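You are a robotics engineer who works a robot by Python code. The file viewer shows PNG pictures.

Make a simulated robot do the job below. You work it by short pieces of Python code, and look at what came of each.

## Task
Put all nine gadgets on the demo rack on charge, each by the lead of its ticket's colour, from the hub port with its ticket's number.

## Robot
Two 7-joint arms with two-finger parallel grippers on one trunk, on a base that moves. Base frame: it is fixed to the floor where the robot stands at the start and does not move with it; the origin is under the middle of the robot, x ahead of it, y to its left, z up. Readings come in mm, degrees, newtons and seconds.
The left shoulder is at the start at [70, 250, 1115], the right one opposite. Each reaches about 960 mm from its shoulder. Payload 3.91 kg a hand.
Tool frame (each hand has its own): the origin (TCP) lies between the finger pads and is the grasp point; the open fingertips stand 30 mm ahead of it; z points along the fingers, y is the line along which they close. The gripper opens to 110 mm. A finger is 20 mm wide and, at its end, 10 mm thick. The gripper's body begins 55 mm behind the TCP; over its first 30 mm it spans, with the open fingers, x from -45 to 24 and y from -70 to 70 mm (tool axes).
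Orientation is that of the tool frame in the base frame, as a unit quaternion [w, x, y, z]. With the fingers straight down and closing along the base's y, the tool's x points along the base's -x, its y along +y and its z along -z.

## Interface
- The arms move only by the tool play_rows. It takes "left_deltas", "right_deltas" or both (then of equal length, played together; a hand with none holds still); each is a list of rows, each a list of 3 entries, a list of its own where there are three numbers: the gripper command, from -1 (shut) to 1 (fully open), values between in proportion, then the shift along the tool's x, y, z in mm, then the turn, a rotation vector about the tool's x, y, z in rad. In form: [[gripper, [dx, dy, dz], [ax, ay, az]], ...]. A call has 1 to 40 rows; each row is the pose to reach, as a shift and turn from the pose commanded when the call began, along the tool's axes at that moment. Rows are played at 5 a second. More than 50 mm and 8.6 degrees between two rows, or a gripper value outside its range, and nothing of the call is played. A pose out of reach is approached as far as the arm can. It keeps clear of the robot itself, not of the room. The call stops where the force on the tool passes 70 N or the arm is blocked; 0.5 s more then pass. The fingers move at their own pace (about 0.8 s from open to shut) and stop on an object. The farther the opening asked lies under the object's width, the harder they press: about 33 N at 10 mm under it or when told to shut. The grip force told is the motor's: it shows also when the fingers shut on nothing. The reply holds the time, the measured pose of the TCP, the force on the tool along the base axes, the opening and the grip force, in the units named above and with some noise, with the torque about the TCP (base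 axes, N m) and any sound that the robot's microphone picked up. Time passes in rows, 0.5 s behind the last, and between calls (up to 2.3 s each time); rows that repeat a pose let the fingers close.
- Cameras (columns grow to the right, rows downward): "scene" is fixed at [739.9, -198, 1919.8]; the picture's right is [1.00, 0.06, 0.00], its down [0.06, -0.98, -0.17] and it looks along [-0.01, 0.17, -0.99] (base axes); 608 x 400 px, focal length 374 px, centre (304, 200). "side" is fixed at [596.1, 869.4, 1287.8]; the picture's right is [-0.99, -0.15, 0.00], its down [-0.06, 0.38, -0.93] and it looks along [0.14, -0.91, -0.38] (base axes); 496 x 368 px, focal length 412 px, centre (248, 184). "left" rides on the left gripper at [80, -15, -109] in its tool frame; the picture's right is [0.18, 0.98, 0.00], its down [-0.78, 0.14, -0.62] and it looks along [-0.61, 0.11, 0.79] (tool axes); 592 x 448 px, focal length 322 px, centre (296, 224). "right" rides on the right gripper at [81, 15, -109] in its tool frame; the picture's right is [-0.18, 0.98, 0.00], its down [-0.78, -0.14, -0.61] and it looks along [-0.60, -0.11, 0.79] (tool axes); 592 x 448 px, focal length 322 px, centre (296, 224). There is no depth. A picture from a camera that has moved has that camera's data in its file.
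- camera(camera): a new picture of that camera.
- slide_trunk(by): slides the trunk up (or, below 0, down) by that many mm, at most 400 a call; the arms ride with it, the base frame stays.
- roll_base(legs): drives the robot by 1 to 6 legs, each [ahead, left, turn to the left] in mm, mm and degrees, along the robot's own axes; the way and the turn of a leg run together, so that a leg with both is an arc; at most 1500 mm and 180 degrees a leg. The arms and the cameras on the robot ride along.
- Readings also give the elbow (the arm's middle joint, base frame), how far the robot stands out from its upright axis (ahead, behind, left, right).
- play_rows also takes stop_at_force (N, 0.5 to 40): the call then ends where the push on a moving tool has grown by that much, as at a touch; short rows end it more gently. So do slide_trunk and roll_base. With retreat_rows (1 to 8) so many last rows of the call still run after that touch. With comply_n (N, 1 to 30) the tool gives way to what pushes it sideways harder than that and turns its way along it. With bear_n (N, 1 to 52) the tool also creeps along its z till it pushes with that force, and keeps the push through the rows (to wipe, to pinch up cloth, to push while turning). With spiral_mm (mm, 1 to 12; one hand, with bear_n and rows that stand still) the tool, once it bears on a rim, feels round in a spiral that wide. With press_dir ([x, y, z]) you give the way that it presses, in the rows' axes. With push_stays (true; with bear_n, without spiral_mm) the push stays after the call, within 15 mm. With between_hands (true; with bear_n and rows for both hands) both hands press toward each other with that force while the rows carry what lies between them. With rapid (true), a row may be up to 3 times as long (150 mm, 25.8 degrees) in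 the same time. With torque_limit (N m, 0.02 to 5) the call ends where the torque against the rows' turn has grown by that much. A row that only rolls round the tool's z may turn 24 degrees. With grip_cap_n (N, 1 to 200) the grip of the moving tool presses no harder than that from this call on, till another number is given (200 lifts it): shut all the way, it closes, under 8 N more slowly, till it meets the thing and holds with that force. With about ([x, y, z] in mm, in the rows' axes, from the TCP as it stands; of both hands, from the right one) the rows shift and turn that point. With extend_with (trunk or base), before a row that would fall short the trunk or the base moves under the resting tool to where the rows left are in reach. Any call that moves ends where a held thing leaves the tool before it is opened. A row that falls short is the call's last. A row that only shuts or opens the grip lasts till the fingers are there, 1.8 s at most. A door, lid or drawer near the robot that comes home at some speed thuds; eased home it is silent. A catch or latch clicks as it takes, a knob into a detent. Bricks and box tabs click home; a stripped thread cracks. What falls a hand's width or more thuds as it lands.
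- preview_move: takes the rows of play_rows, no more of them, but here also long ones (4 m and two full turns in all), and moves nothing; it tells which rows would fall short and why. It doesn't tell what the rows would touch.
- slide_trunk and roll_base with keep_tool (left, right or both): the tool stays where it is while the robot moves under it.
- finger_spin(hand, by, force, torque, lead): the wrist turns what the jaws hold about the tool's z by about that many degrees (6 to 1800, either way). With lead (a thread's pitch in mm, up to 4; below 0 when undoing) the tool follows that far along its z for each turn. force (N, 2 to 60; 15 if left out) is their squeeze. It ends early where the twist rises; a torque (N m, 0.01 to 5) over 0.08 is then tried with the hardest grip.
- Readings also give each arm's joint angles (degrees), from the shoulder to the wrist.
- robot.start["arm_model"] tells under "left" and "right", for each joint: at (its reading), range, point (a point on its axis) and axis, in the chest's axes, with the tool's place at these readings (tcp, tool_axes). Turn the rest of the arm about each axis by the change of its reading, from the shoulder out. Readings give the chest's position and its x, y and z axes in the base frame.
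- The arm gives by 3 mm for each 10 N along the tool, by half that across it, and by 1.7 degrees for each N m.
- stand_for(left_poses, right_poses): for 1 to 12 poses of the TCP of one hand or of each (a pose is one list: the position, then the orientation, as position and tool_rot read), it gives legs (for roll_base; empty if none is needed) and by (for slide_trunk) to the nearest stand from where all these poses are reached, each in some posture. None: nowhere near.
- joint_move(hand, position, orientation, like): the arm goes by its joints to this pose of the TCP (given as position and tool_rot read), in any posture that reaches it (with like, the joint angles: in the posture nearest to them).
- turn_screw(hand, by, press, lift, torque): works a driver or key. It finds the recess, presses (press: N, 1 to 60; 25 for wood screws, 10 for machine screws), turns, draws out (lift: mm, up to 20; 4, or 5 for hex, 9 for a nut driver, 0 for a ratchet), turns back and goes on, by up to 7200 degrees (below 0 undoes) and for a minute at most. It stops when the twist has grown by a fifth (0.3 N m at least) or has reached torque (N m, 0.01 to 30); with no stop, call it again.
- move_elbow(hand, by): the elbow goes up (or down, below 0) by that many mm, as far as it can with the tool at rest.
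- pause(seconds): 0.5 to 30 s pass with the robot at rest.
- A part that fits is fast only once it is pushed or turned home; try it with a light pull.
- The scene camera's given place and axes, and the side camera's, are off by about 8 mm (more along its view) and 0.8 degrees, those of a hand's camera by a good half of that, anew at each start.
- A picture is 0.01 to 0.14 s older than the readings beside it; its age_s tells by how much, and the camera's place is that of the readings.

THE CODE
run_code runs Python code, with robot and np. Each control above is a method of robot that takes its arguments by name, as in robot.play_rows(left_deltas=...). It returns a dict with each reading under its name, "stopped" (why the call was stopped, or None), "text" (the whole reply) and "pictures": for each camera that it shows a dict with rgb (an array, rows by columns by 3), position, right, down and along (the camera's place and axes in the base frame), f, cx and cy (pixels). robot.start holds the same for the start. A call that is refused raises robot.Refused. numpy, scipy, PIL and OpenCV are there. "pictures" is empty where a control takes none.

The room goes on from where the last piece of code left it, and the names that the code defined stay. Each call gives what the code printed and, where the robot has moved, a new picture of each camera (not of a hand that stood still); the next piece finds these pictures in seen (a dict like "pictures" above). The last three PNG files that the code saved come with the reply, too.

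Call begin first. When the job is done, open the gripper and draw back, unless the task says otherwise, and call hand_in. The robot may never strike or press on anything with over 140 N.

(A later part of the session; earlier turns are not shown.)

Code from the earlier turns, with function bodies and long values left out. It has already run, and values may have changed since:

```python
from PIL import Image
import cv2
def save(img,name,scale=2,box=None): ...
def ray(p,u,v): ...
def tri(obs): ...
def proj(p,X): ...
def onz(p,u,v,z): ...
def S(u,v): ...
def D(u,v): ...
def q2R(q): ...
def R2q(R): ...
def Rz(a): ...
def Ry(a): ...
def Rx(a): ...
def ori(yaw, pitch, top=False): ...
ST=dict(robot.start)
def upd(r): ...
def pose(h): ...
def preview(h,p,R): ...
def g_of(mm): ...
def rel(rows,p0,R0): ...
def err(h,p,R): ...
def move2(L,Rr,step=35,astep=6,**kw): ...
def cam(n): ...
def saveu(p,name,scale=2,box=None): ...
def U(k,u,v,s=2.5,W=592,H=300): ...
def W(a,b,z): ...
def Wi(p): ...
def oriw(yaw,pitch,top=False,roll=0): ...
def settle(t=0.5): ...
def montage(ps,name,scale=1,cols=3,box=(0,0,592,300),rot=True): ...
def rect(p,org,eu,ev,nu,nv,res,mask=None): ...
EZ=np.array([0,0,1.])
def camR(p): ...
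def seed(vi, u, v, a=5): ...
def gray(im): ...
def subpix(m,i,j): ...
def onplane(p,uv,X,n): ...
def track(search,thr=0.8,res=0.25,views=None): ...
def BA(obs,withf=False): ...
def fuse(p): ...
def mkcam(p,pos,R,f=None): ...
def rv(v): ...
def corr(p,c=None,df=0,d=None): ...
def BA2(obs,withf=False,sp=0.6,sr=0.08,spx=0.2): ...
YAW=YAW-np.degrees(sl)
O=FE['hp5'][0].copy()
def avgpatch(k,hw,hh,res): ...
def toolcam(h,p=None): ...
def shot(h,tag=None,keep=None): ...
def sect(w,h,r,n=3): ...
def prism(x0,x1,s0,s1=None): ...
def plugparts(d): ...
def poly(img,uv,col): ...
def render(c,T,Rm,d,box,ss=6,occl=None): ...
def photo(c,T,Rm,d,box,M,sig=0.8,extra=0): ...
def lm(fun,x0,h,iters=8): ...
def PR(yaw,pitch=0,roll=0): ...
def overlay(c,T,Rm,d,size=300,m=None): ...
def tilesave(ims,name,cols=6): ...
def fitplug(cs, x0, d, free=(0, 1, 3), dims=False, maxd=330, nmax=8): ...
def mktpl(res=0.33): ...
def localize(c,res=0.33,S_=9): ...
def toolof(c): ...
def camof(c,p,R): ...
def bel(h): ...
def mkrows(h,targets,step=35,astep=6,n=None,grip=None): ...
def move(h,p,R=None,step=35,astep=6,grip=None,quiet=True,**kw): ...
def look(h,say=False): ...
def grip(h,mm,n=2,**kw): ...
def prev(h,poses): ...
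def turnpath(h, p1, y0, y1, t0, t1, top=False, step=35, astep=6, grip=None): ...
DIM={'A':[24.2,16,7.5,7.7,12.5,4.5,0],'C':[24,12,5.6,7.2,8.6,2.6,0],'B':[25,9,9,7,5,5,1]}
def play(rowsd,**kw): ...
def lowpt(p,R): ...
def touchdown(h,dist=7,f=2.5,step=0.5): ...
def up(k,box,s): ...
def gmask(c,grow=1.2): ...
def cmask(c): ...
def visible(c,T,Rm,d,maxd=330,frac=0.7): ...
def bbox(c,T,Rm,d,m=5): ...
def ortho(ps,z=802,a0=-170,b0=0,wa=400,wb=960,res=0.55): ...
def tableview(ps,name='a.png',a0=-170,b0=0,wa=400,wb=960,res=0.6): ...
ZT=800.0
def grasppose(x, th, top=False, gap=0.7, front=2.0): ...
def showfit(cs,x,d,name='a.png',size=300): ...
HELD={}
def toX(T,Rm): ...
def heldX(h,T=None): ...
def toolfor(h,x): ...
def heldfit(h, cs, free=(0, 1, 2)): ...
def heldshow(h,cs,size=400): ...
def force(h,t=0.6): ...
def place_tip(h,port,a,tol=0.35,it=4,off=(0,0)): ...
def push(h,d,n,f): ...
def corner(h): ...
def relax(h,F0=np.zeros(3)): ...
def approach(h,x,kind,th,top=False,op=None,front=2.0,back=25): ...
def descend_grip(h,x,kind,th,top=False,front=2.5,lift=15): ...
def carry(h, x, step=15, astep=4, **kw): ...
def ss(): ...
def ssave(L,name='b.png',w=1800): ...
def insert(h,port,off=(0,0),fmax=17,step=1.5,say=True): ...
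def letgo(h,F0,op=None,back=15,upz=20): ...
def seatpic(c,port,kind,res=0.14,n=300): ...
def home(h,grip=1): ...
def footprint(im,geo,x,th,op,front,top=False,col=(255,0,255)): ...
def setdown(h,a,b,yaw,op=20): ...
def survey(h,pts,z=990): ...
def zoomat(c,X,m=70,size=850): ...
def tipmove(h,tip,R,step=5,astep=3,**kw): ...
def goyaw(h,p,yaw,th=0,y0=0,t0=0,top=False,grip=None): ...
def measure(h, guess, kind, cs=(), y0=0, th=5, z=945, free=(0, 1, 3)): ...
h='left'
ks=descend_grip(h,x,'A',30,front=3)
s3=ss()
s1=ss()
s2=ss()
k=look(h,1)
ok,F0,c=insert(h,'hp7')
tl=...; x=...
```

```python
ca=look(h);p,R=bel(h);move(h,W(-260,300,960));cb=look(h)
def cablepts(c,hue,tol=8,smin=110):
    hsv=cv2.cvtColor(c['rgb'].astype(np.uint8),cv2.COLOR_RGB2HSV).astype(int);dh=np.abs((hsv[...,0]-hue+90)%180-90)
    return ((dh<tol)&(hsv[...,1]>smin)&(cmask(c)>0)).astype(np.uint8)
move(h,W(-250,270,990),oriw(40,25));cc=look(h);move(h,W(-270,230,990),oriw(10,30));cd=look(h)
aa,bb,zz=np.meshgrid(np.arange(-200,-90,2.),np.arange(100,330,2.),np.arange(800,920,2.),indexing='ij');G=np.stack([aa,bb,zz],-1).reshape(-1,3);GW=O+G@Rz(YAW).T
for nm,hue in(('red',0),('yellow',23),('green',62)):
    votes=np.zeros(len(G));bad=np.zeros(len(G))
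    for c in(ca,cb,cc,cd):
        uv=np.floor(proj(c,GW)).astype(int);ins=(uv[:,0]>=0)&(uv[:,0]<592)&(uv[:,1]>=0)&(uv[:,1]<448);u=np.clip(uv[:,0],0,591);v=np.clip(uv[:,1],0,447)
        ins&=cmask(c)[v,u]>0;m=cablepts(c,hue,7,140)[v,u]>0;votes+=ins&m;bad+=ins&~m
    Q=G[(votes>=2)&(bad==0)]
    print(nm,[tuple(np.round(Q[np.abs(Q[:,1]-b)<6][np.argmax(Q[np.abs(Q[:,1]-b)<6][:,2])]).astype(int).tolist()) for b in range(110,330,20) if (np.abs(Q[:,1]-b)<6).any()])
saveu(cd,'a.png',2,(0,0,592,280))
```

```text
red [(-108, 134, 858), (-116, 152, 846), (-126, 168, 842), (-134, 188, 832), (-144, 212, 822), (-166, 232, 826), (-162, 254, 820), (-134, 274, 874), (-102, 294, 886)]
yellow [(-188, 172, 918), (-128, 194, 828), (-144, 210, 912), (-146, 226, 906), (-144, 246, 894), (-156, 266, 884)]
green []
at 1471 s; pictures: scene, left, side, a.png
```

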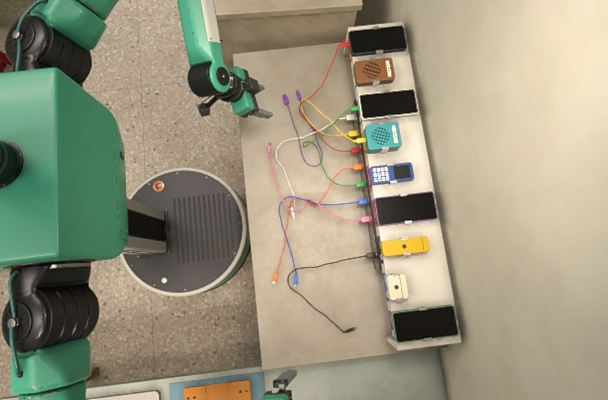

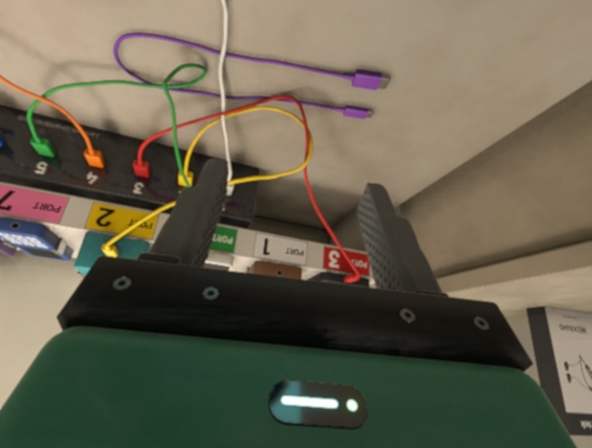

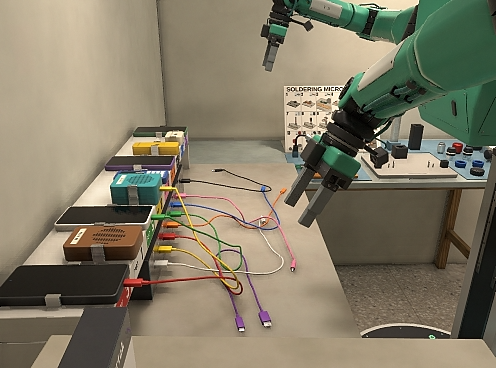

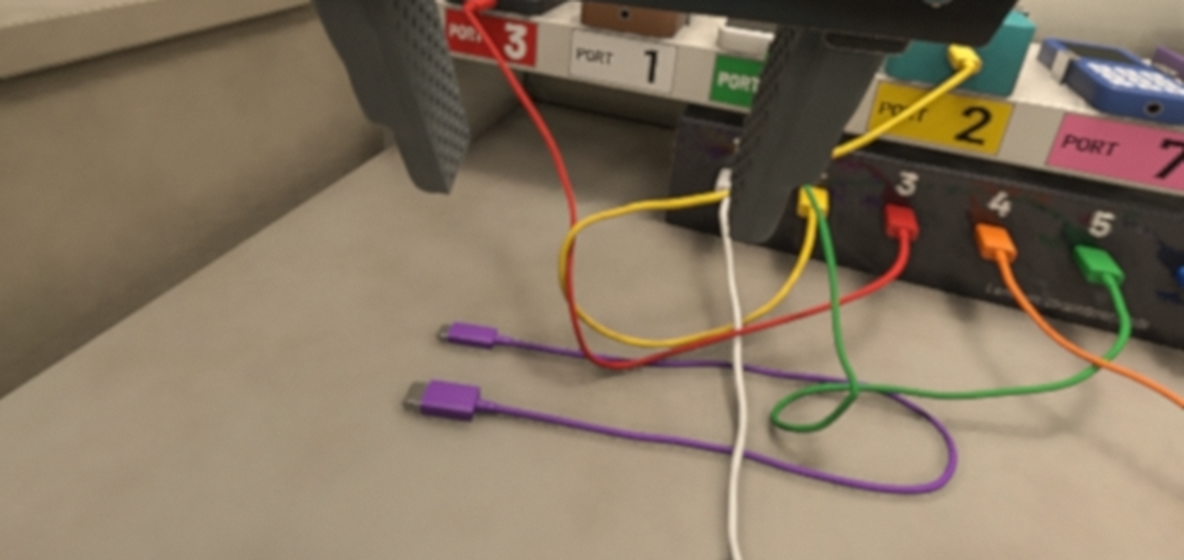

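```python
move(h,W(-260,300,1030),oriw(40,10));move(h,W(-215,320,1000),oriw(x[3],-15),grip=g_of(28))
ks0=approach(h,x,'A',-15,back=0,front=1)
ks=descend_grip(h,x,'A',-15,front=1,lift=10)
carry(h,(-290,385,820,120,0,0),step=8,stop_at_force=6)
carry(h,(-400,400,840,140,0,0),step=8,stop_at_force=6);s1=ss()
carry(h,(-400,400,980,140,0,0),step=8,stop_at_force=6);s2=ss()
Image.fromarray(np.hstack([up(k[1],(150,150,400,360),3) for k in(s1,s2)])).save('b.png');print(ST['left_joint angles'],ST['left_elbow'])
```

```text
refit [-202.64  318.11  800.88  101.98   -1.17    0.64] 4.9 2 [87.8, 59.4, -120.5, 105.4, -90.8, 46.5, -34.6]
STOPPED: stopped in row 12 (left hand): the force on the tool changed by as much as was asked; the commanded pose now lies on the row's line, as far along as the tool got
touch: lowest corner z 799.51 F [-0.2, 1.0, 1.1]
before closing [-202.31  317.95  804.    101.59    0.      0.  ] df 0.01 u [0.01 0.  ] in tool [-10.22  -0.1   26.74] rms 5.4
grip (14.8, 33.1)
[88.3, 104.3, -100.5, 142.7, -99.0, 67.3, -1.5] [66.2, 550.6, 1246.5]
at 1505 s; pictures: scene, left, side, b.png
```

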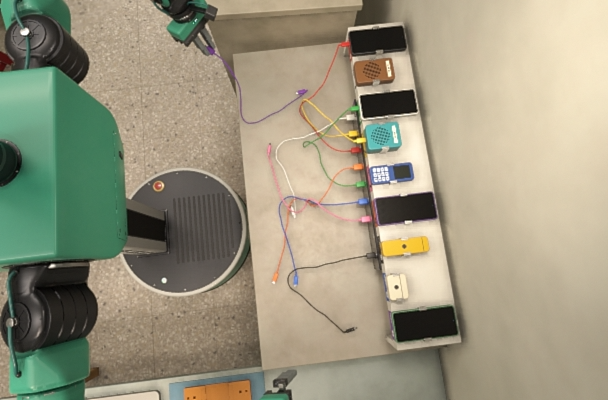

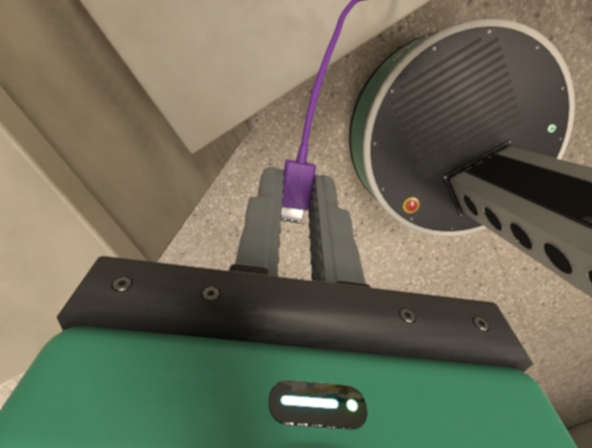

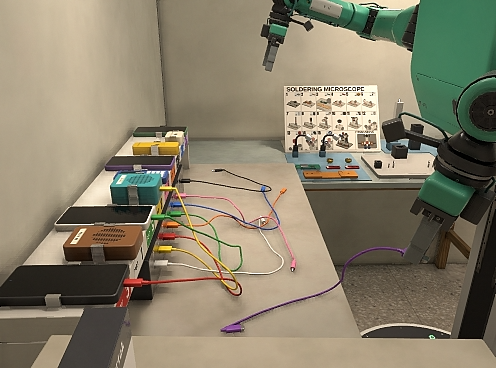

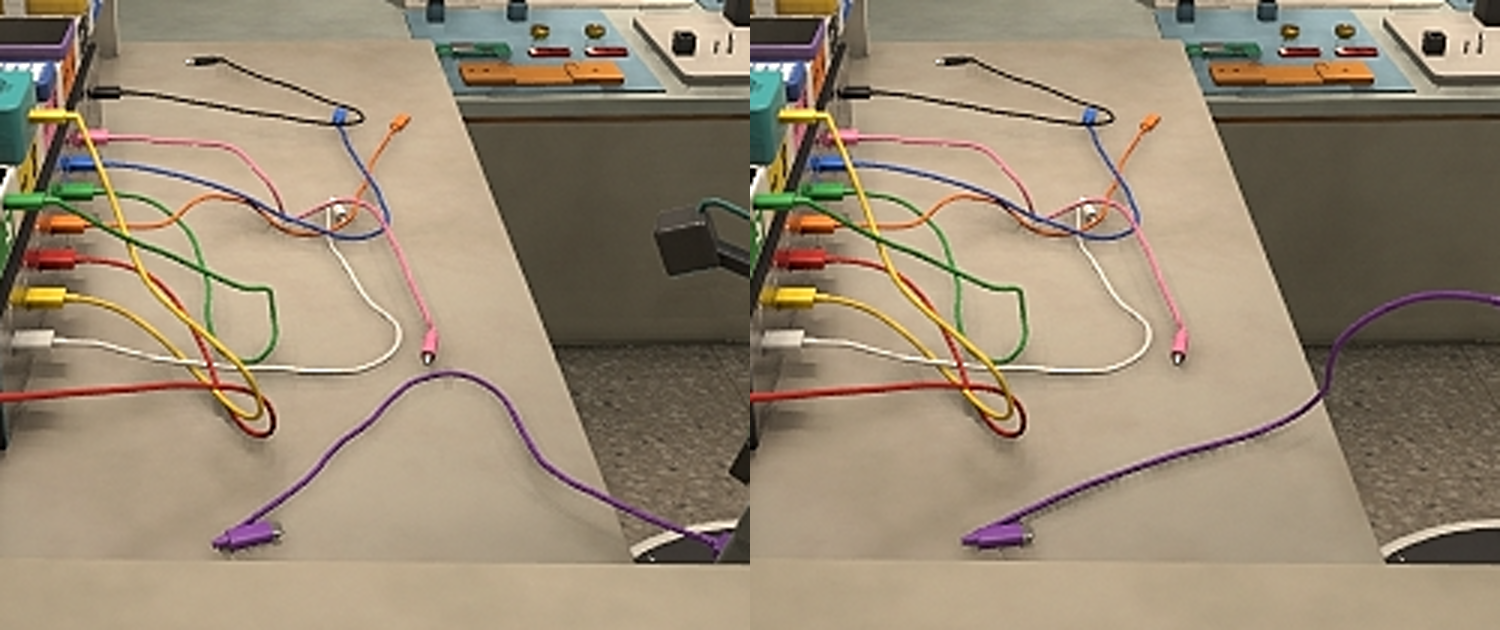

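```python
carry(h,(-300,330,1100,90,10,0),y0=140,step=12,astep=5)
carry(h,(-290,100,1150,20,15,0),step=12,astep=5);s1=ss()
carry(h,(-300,-130,1070,-25,15,0),step=10,astep=5);s2=ss()
carry(h,(-150,-150,900,-25,5,0),step=10)
kk=setdown(h,-110,-160,-20,op=28)
cs=survey(h,[(-150,-120),(-280,-50),(-290,200)],1000)
tableview(cs,'a.png',-185,50,370,700,0.55)
```

```text
STOPPED: stopped in row 12 (left hand): the force on the tool changed by as much as was asked; the commanded pose now lies on the row's line, as far along as the tool got
touch: lowest corner z 799.98 F [-0.8, -0.1, 0.5]
picture: b = 400 - 0.55*col, a = 0 - 0.55*row
at 1547 s; pictures: scene, left, side, a.png
```

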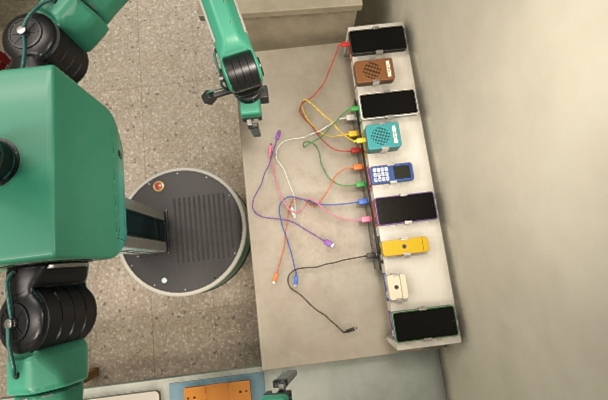

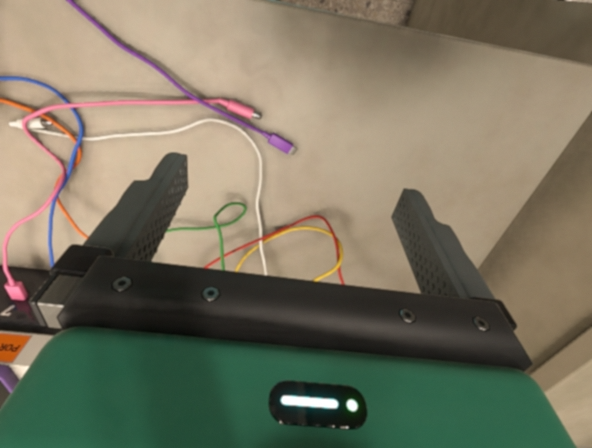

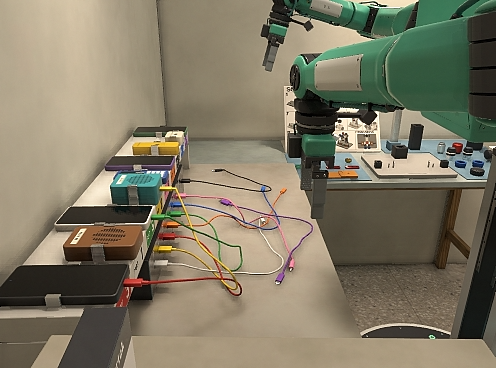

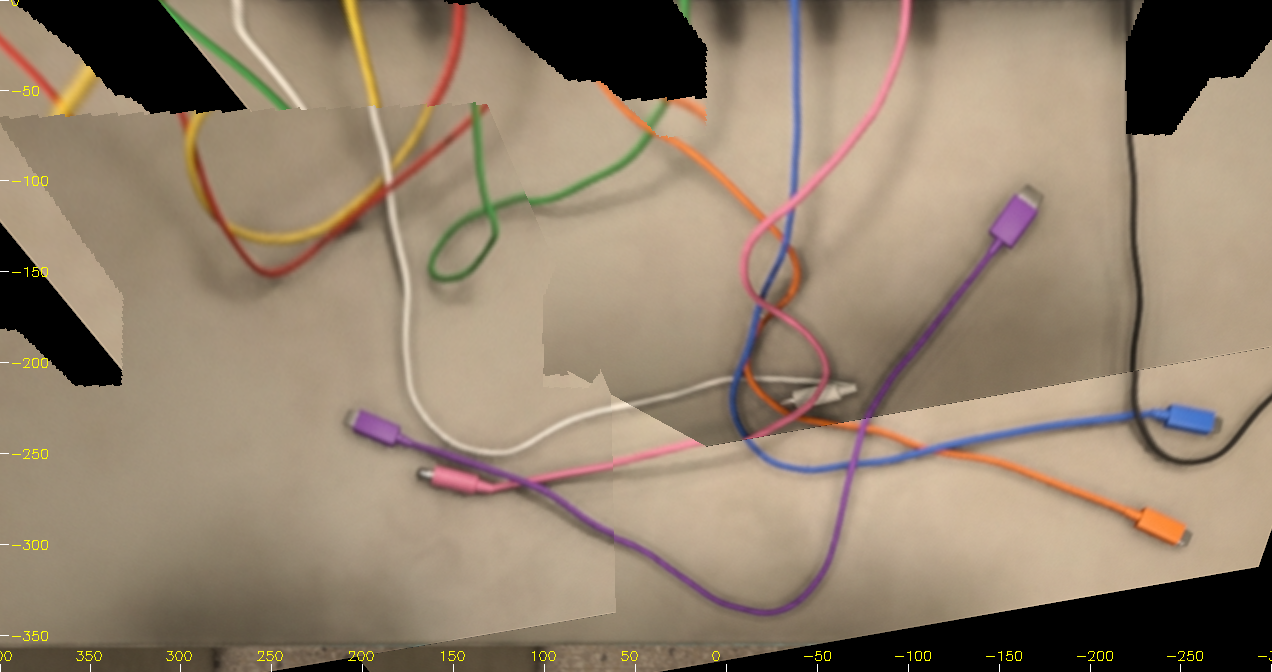

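```python
home('left');h='right';move(h,W(-200,-250,1040),oriw(0,0))
x,tl=measure(h,(-112,-162,804,-33,0,0),'A')
ks0=approach(h,x,'A',30)
ks=descend_grip(h,x,'A',30,front=3)
carry(h,(-70,-156,860,0,0,0),step=8)
carry(h,(-35,-156,851,0,0,0),step=10);k=look(h,1)
tilesave(tl+heldshow(h,ks+[k],300),'a.png')
```

```text
plug [-114.17 -164.39  804.    -36.62    0.      0.  ] rms 5.0 2
refit [-112.3  -165.51  803.81  -36.26    4.49    0.56] 4.9 2 [80.1, 27.9, -113.7, 101.2, -132.8, 79.7, -55.6]
STOPPED: stopped in row 12 (right hand): the force on the tool changed by as much as was asked; the commanded pose now lies on the row's line, as far along as the tool got
touch: lowest corner z 800.27 F [0.3, 0.0, 0.3]
before closing [-113.7  -164.93  804.    -36.74    0.      0.  ] df 0.71 u [0.34 0.14] in tool [-9.4  -0.05 37.36] rms 6.9
grip (15.0, 33.2)
look right n 3 0.025082092981421056 innov [0.39 0.56 0.45] [-0.24 -0.   -0.09] K 0.98
at 1574 s; pictures: scene, right, left, side, a.png
```

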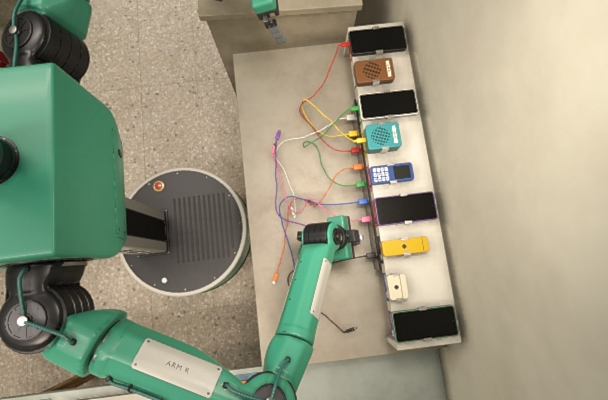

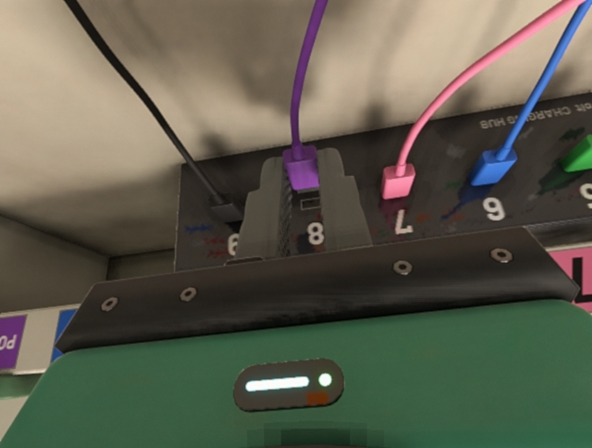

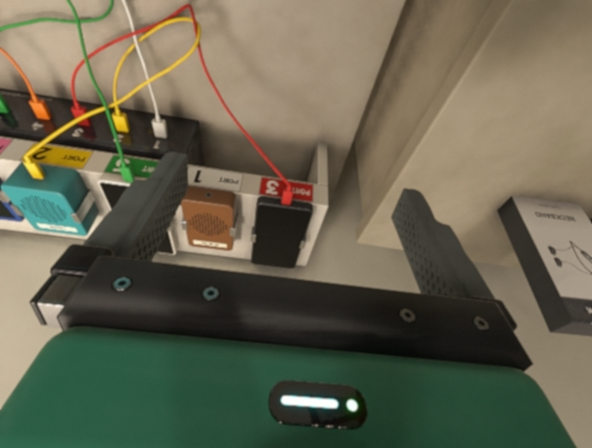

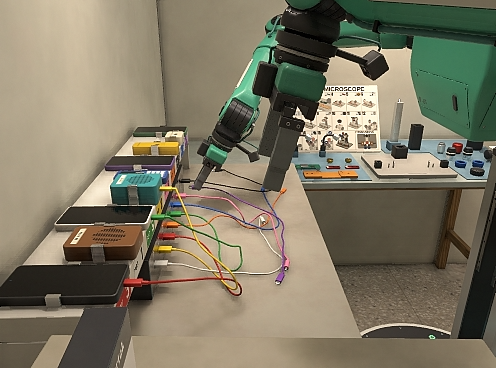

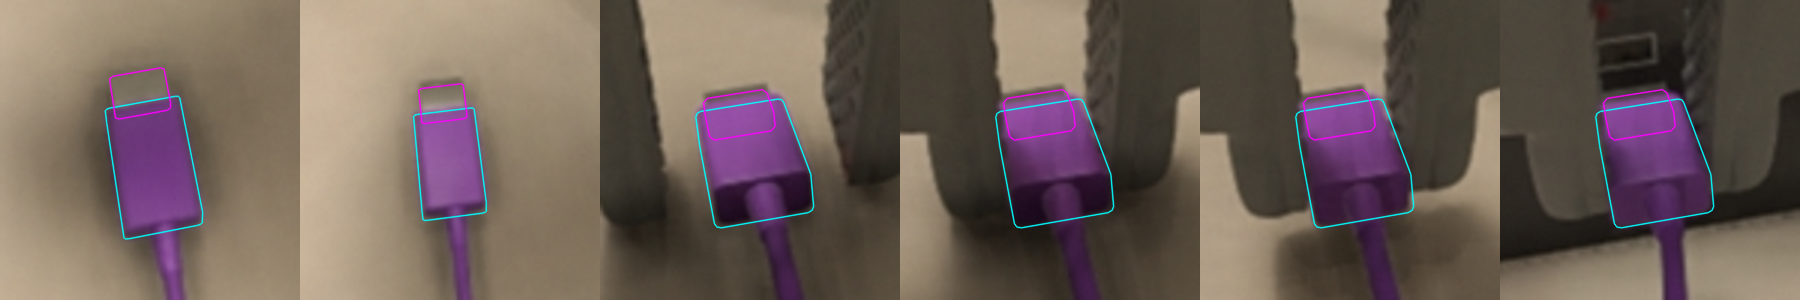

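```python
def pitchfit(h,k0,x,kind,th,pits=(-2,0,2,4,6,8)):
    d=DIM[kind];best=None;fw=PR(x[3])[:,0]
    for pt in pits:
        xp=np.r_[x[:2],ZT+d[2]/2+d[0]*np.sin(np.radians(max(pt,0))),x[3],pt,0];x2,_,cs,rms=fitplug([k0],xp,d,(0,1,3));print(pt,x2,'%.2f'%rms,'df %.2f'%((W(*x2[:3])-W(*xp[:3]))@fw))
        if best is None or rms<best[0]: best=(rms,x2)
    return best[1]
x2=pitchfit(h,ks[0],x,'A',30)
pb,Rb=ks[0]['T'];t=Rb.T@(W(*x2[:3])-pb);t[1]=0;old=HELD[h];HELD[h]=(t,oriw(0,30).T@PR(0,x2[4]),'A');print(old[0],t)
tilesave(heldshow(h,ks+[k],400),'a.png')
```

```text
-2 [-114.75 -164.15  804.    -37.08   -2.      0.  ] 7.22 df -0.60
0 [-113.7  -164.93  804.    -36.74    0.      0.  ] 6.94 df 0.71
2 [-113.44 -165.04  804.84  -36.58    2.      0.  ] 5.99 df 0.98
4 [-113.76 -164.7   805.67  -36.46    4.      0.  ] 5.82 df 0.52
6 [-114.16 -164.34  806.51  -36.4     6.      0.  ] 6.90 df -0.02
8 [-114.61 -163.91  807.34  -36.3     8.      0.  ] 8.41 df -0.63
[-9.4   0.   37.36] [-10.33   0.    36.12]
at 1574 s; pictures: a.png
```

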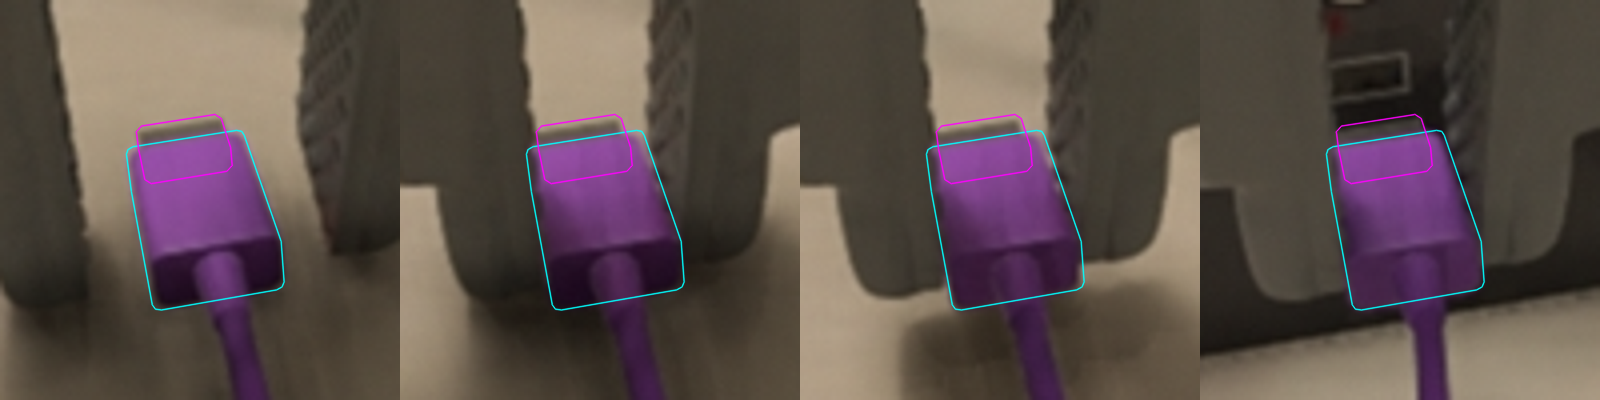

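```python
ok,F0,c=insert(h,'hp8')
tl=heldshow(h,[c],300)
if ok:
    k5,k6=letgo(h,F0);move(h,W(-80,-156,965),oriw(0,0),grip=1);k9=look(h);tl.append(seatpic(k9,'hp8','A'))
    move(h,W(-150,-380,1000),oriw(0,0))
    x,t2=measure(h,(-82,-408,804.5,10,0,0),'B');tl+=t2
    ks0=approach(h,x,'B',15);tl+=[overlay(c,W(*x[:3]),PR(*x[3:]),DIM['B'],300,45) for c in ks0]
tilesave(tl,'b.png')
```

```text
at [-11.84   0.17   0.04  -0.08  -0.34   0.03] n 3
SOUND heard snap
a -11.1 (0.0 0.1) F -1 1 0 n3 | a -8.6 (-0.5 0.4) F 1 1 2 n3 | a -8.4 (-0.6 0.4) F -2 -0 3 n3 | a -7.2 (-0.2 0.4) F -4 0 1 n3 | a -6.5 (-0.3 0.5) F -5 1 2 n3 | a -6.3 (-0.3 0.5) F -7 2 1 n3 | a -5.2 (-0.4 0.5) F -9 0 3 n3 | a -4.6 (-0.5 0.5) F -12 1 2 n3 | a -4.1 (-0.4 0.4) F -13 0 3 n3 | a -1.0 (-0.3 0.4) F -10 -1 3 n3 snap | a 0.2 (-0.3 0.3) F -13 0 4 n3 | a 0.3 (-0.3 0.3) F -15 1 3 n3 | a 0.3 (-0.3 0.2) F -19 -0 4 n3
IN snap True corner -2.4
relaxed [-2.58  0.36  1.6 ] [   0.41 -156.48  849.73   -0.11   -0.47   -0.02]
plug [ -82.2  -407.58  804.5    12.15    0.      0.  ] rms 2.8 2
refit [ -82.51 -407.92  804.69   11.98   -0.64  -32.74] 3.5 2 [87.1, 58.5, -118.6, 90.5, -100.0, 44.9, -154.1]
at 1622 s; pictures: scene, right, side, b.png
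```

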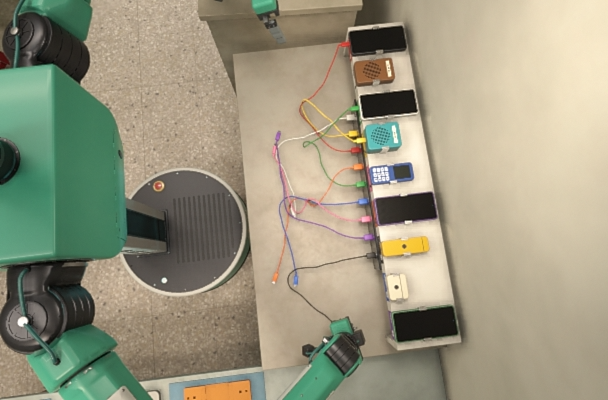

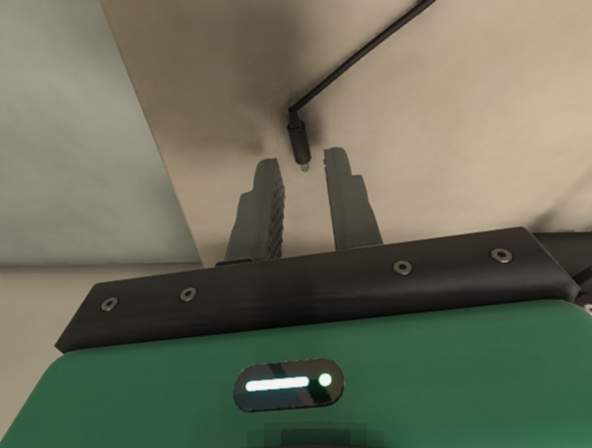

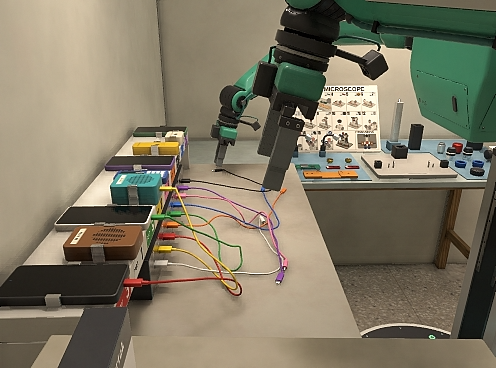

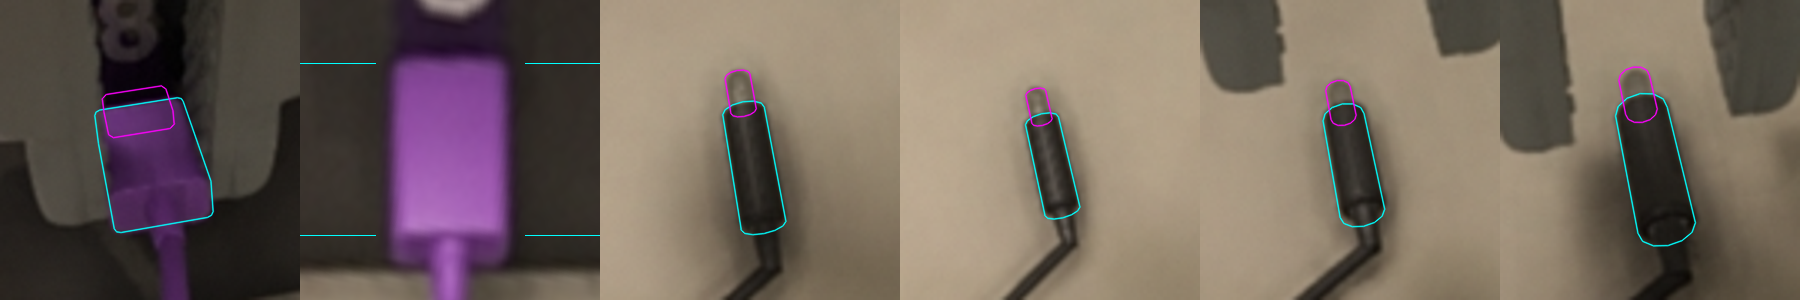

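```python
ks=descend_grip(h,x,'B',15,front=3)
carry(h,(-110,-380,920,5,0,0),step=12)
carry(h,(-110,-290,1050,0,0,0),step=10,stop_at_force=6);s1=ss()
carry(h,(-65,-200,975,0,0,0),step=10,stop_at_force=6)
carry(h,(-30,-196,949,0,0,0),step=8,stop_at_force=5);k=look(h,1)
tilesave(heldshow(h,ks+[k],400),'a.png')
```

```text
touch: lowest corner z 799.37 F [-0.7, -0.6, 2.4]
before closing [ -81.7  -407.58  804.5    11.35    0.      0.  ] df 0.49 u [0.33 0.08] in tool [-12.77  -0.11  31.42] rms 3.6
grip (8.9, 32.9)
look right n 12 0.037383065521552794 innov [ 1.66 -0.51  0.82] [ 0.34  0.08 -0.13] K 0.99
at 1649 s; pictures: scene, right, side, a.png
```

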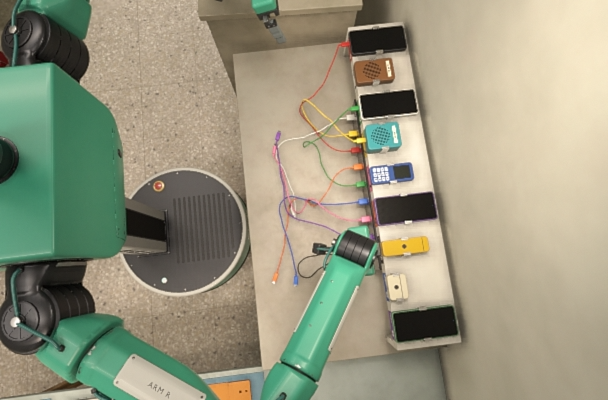

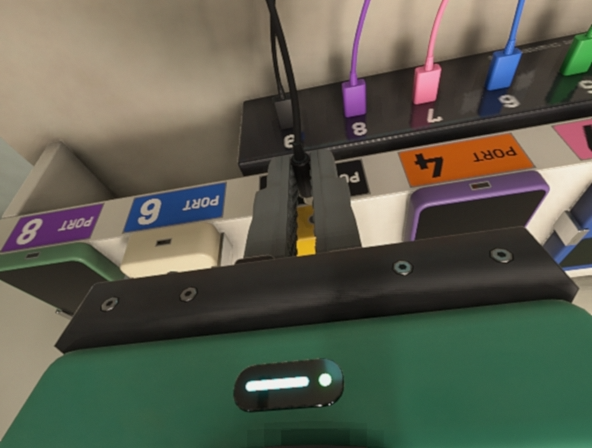

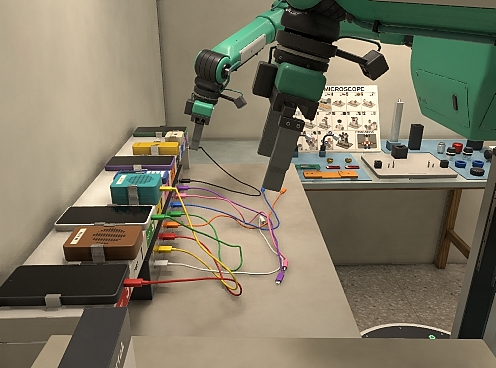

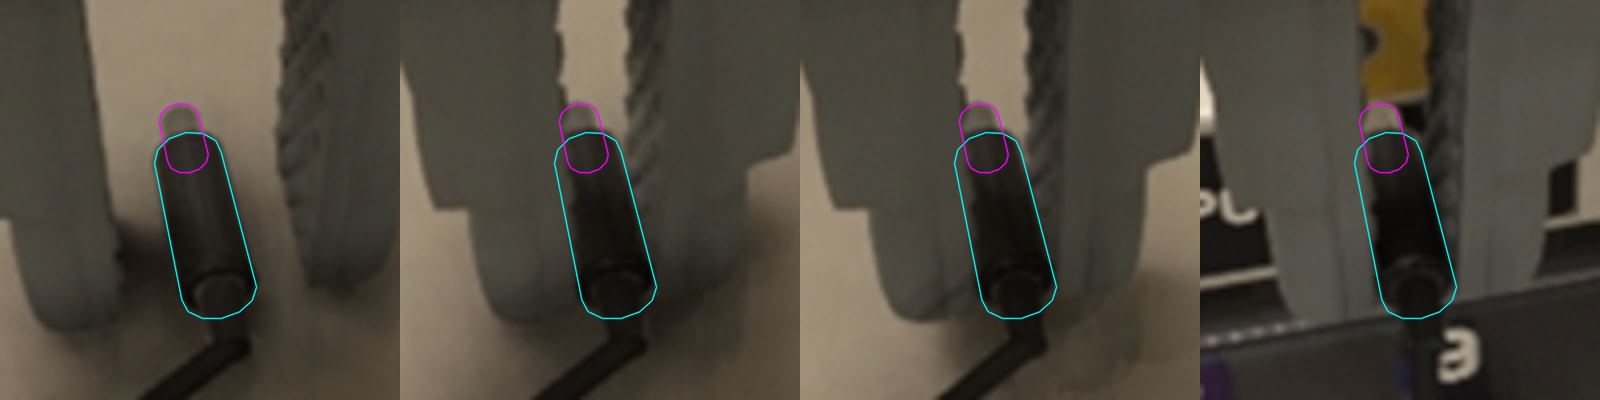

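```python
ok,F0,c=insert(h,'g6',step=1.2)
tl=heldshow(h,[k,c],300)
if ok:
    k5,k6=letgo(h,F0,back=6,upz=25)
    move(h,W(-75,-196,1050),oriw(0,3),grip=1);k9=look(h);tl.append(seatpic(k9,'g6','B'))
    cs=survey(h,[(-200,-230),(-300,-200),(-300,60),(-200,0)],1030)
    tableview(cs,'a.png',-185,-50,370,640,0.5)
tilesave(tl,'b.png')
```

```text
at [-12.34  -0.18   0.24  -0.16  -0.13  -0.17] n 11
SOUND heard snap
a -11.3 (0.4 0.3) F -1 0 0 n11 | a -9.6 (0.8 0.4) F -0 0 -1 n11 | a -8.8 (-0.1 -0.2) F -2 -2 -2 n11 | a -7.8 (-0.1 -0.3) F -3 -3 -1 n11 | a -7.3 (-0.1 -0.2) F -2 -1 -3 n11 | a -6.6 (-0.1 -0.2) F -4 -2 -3 n11 | a -6.3 (-0.1 -0.2) F -6 -3 -2 n11 | a -4.9 (-0.1 -0.3) F -8 -2 -1 n11 | a -4.6 (-0.2 -0.3) F -8 -3 -1 n11 | a -3.9 (-0.1 -0.3) F -11 -1 -1 n11 | a -1.5 (-0.2 -0.3) F -7 -1 -3 n11 | a -1.3 (-0.2 -0.3) F -8 -3 -2 n11 | a -0.2 (-0.2 -0.3) F -8 -2 -2 n11 snap | a 0.3 (-0.2 -0.3) F -11 -2 -2 n11 | a 0.3 (-0.2 -0.3) F -17 -1 -1 n11
IN snap True corner -2.6
relaxed [-1.21 -0.5  -4.  ] [   0.37 -196.35  947.26   -0.14   -0.3    -0.15]
picture: b = 270 - 0.50*col, a = 0 - 0.50*row
at 1698 s; pictures: scene, right, side, a.png, b.png
```

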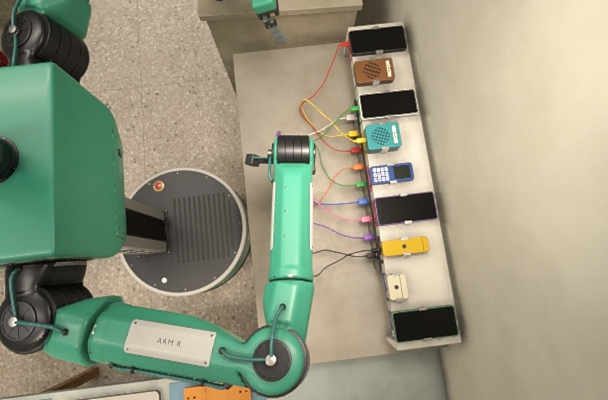

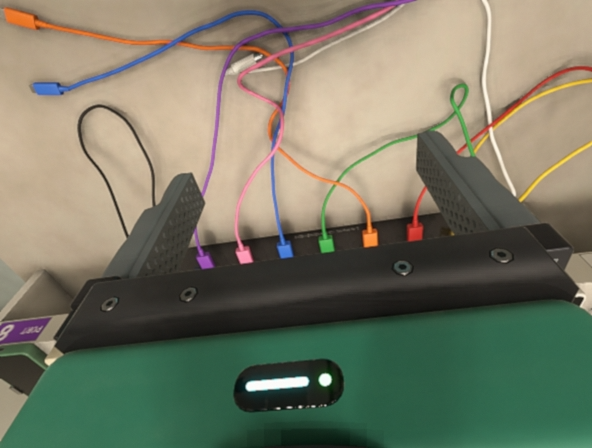

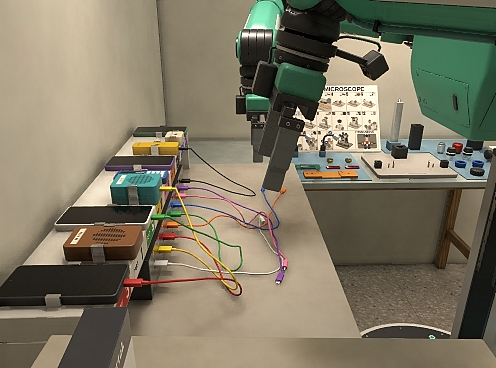

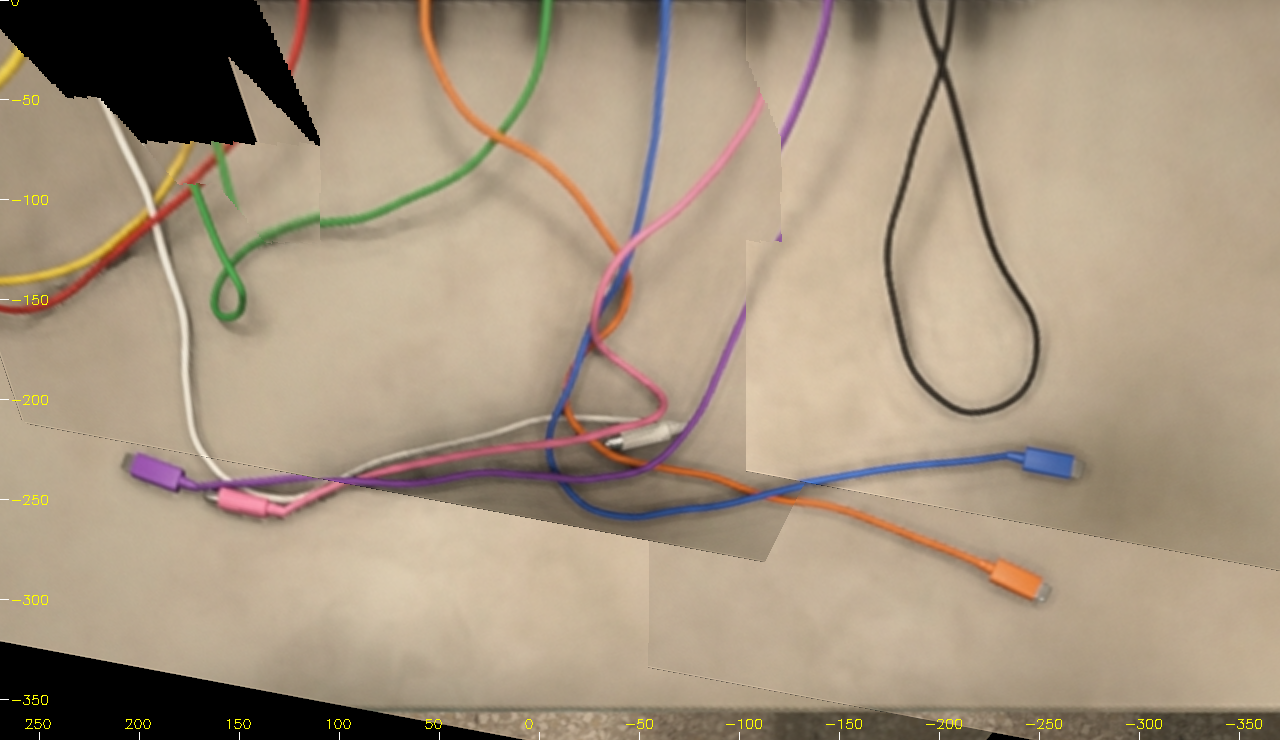

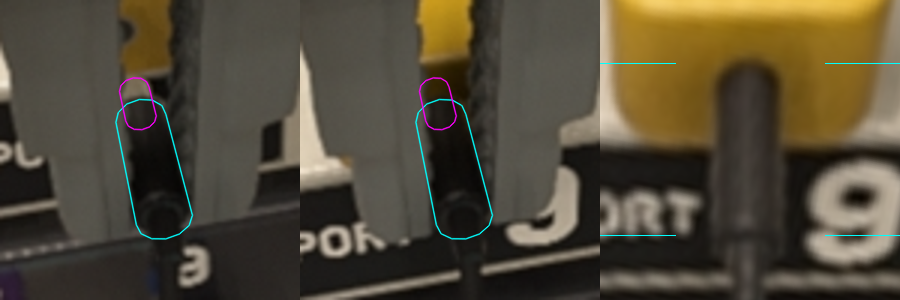

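```python
xg=np.array([-231,204,803,76,0,0.])
print(prev(h,[(W(-240,180,980),oriw(40,5)),(W(-240,190,940),oriw(76,5)),grasppose(xg,15)]))
def prevturn(h,y0,y1,P1,end):
    p0=bel(h)[0];n=8;return prev(h,[(p0+(P1-p0)*i/n,oriw(y0+(y1-y0)*i/n,5*i/n)) for i in range(1,n+1)]+[end])
print(prevturn(h,0,-284,W(-240,190,940),grasppose(xg,15)))
print(ST['right_joint angles'])
```

```text
every row is in reach
right hand would fall short: row 6, 7, 8 (row 6: joint 7 at its end (1 is at the shoulder); short by 6.0 mm and 65.0 degrees; another posture of the arm reaches the last pose; with extend_with the robot looks for a place from which the rows are in reach)
[97.5, 18.6, -104.1, 102.5, -85.6, 77.3, -97.3]
at 1698 s; pictures: scene, side
```

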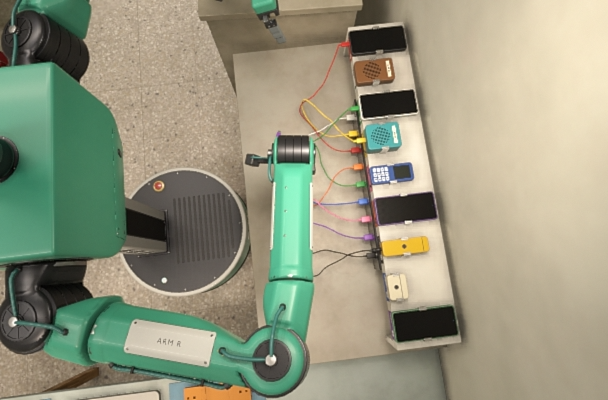

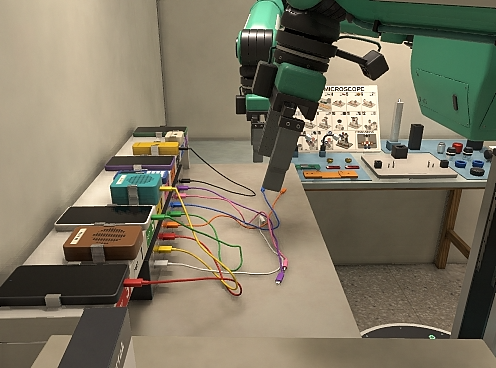

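```python
move(h,W(-250,150,1020),oriw(0,0))
x,tl=measure(h,xg,'C',free=(0,1,3))
kb=look(h);geo=(-235,180,100,130,0.2);im=ortho([kb],803,*geo);footprint(im,geo,x,15,20,2);Image.fromarray(im).save('a.png')
ks0=approach(h,x,'C',15,op=20,front=2);tilesave(tl+[overlay(c,W(*x[:3]),PR(*x[3:]),DIM['C'],300,45) for c in ks0],'b.png')
```

```text
plug [-234.16  201.54  803.     69.57    0.      0.  ] rms 4.3 2
refit [-237.66  193.17  810.7    68.78  -12.62   -1.17] 7.0 2 [81.0, -2.6, -112.2, 87.5, -106.8, 54.5, -151.6]
at 1708 s; pictures: scene, right, side, a.png, b.png
```

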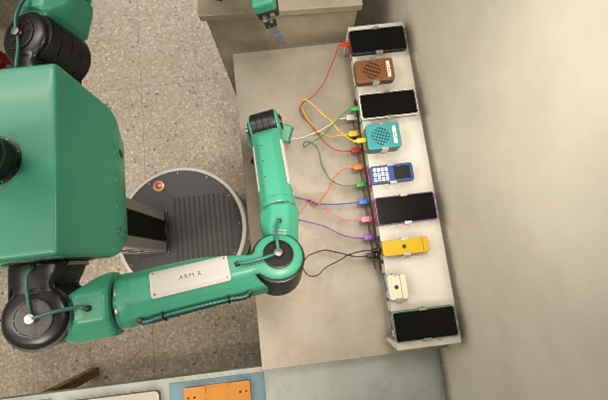

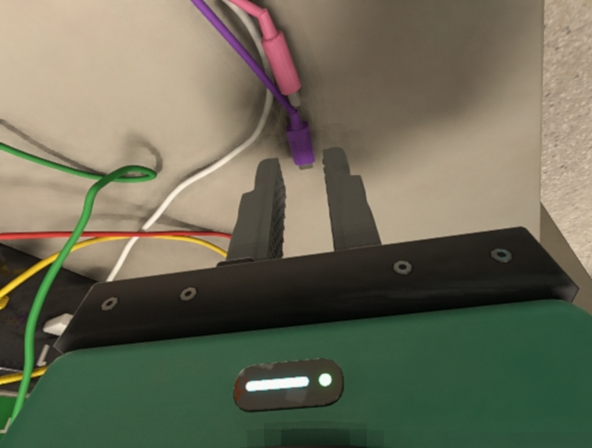

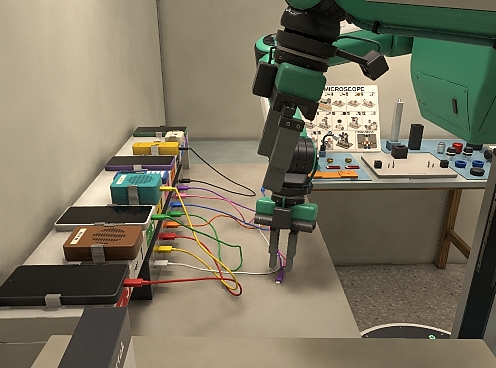

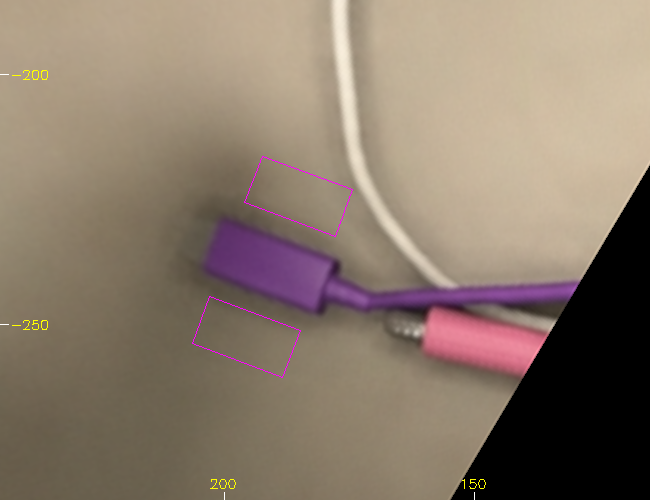

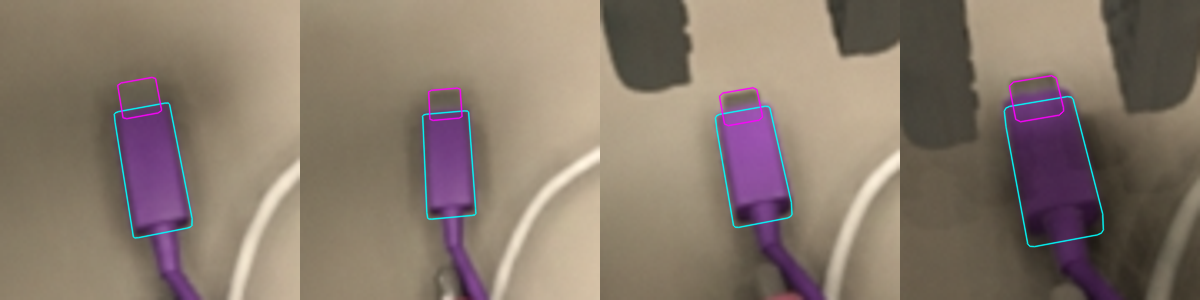

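```python
p,R=bel(h);move(h,p+EZ*50,grip=g_of(80))
move(h,W(-225,190,900),oriw(-10,30));sv1=look(h)
move(h,W(-235,190,875),oriw(-10,38),step=10);sv2=look(h)
x5,d,cs,rms=fitplug([kb,sv1,sv2]+ks0,x,DIM['C'],(0,1,2,3,4,5));print(x5,rms,len(cs));showfit(cs,x5,d,size=360)
```

```text
[-233.65  201.41  802.16   69.04   -2.27   -1.56] 7.8997222893576815 5
at 1714 s; pictures: scene, right, side, a.png
```

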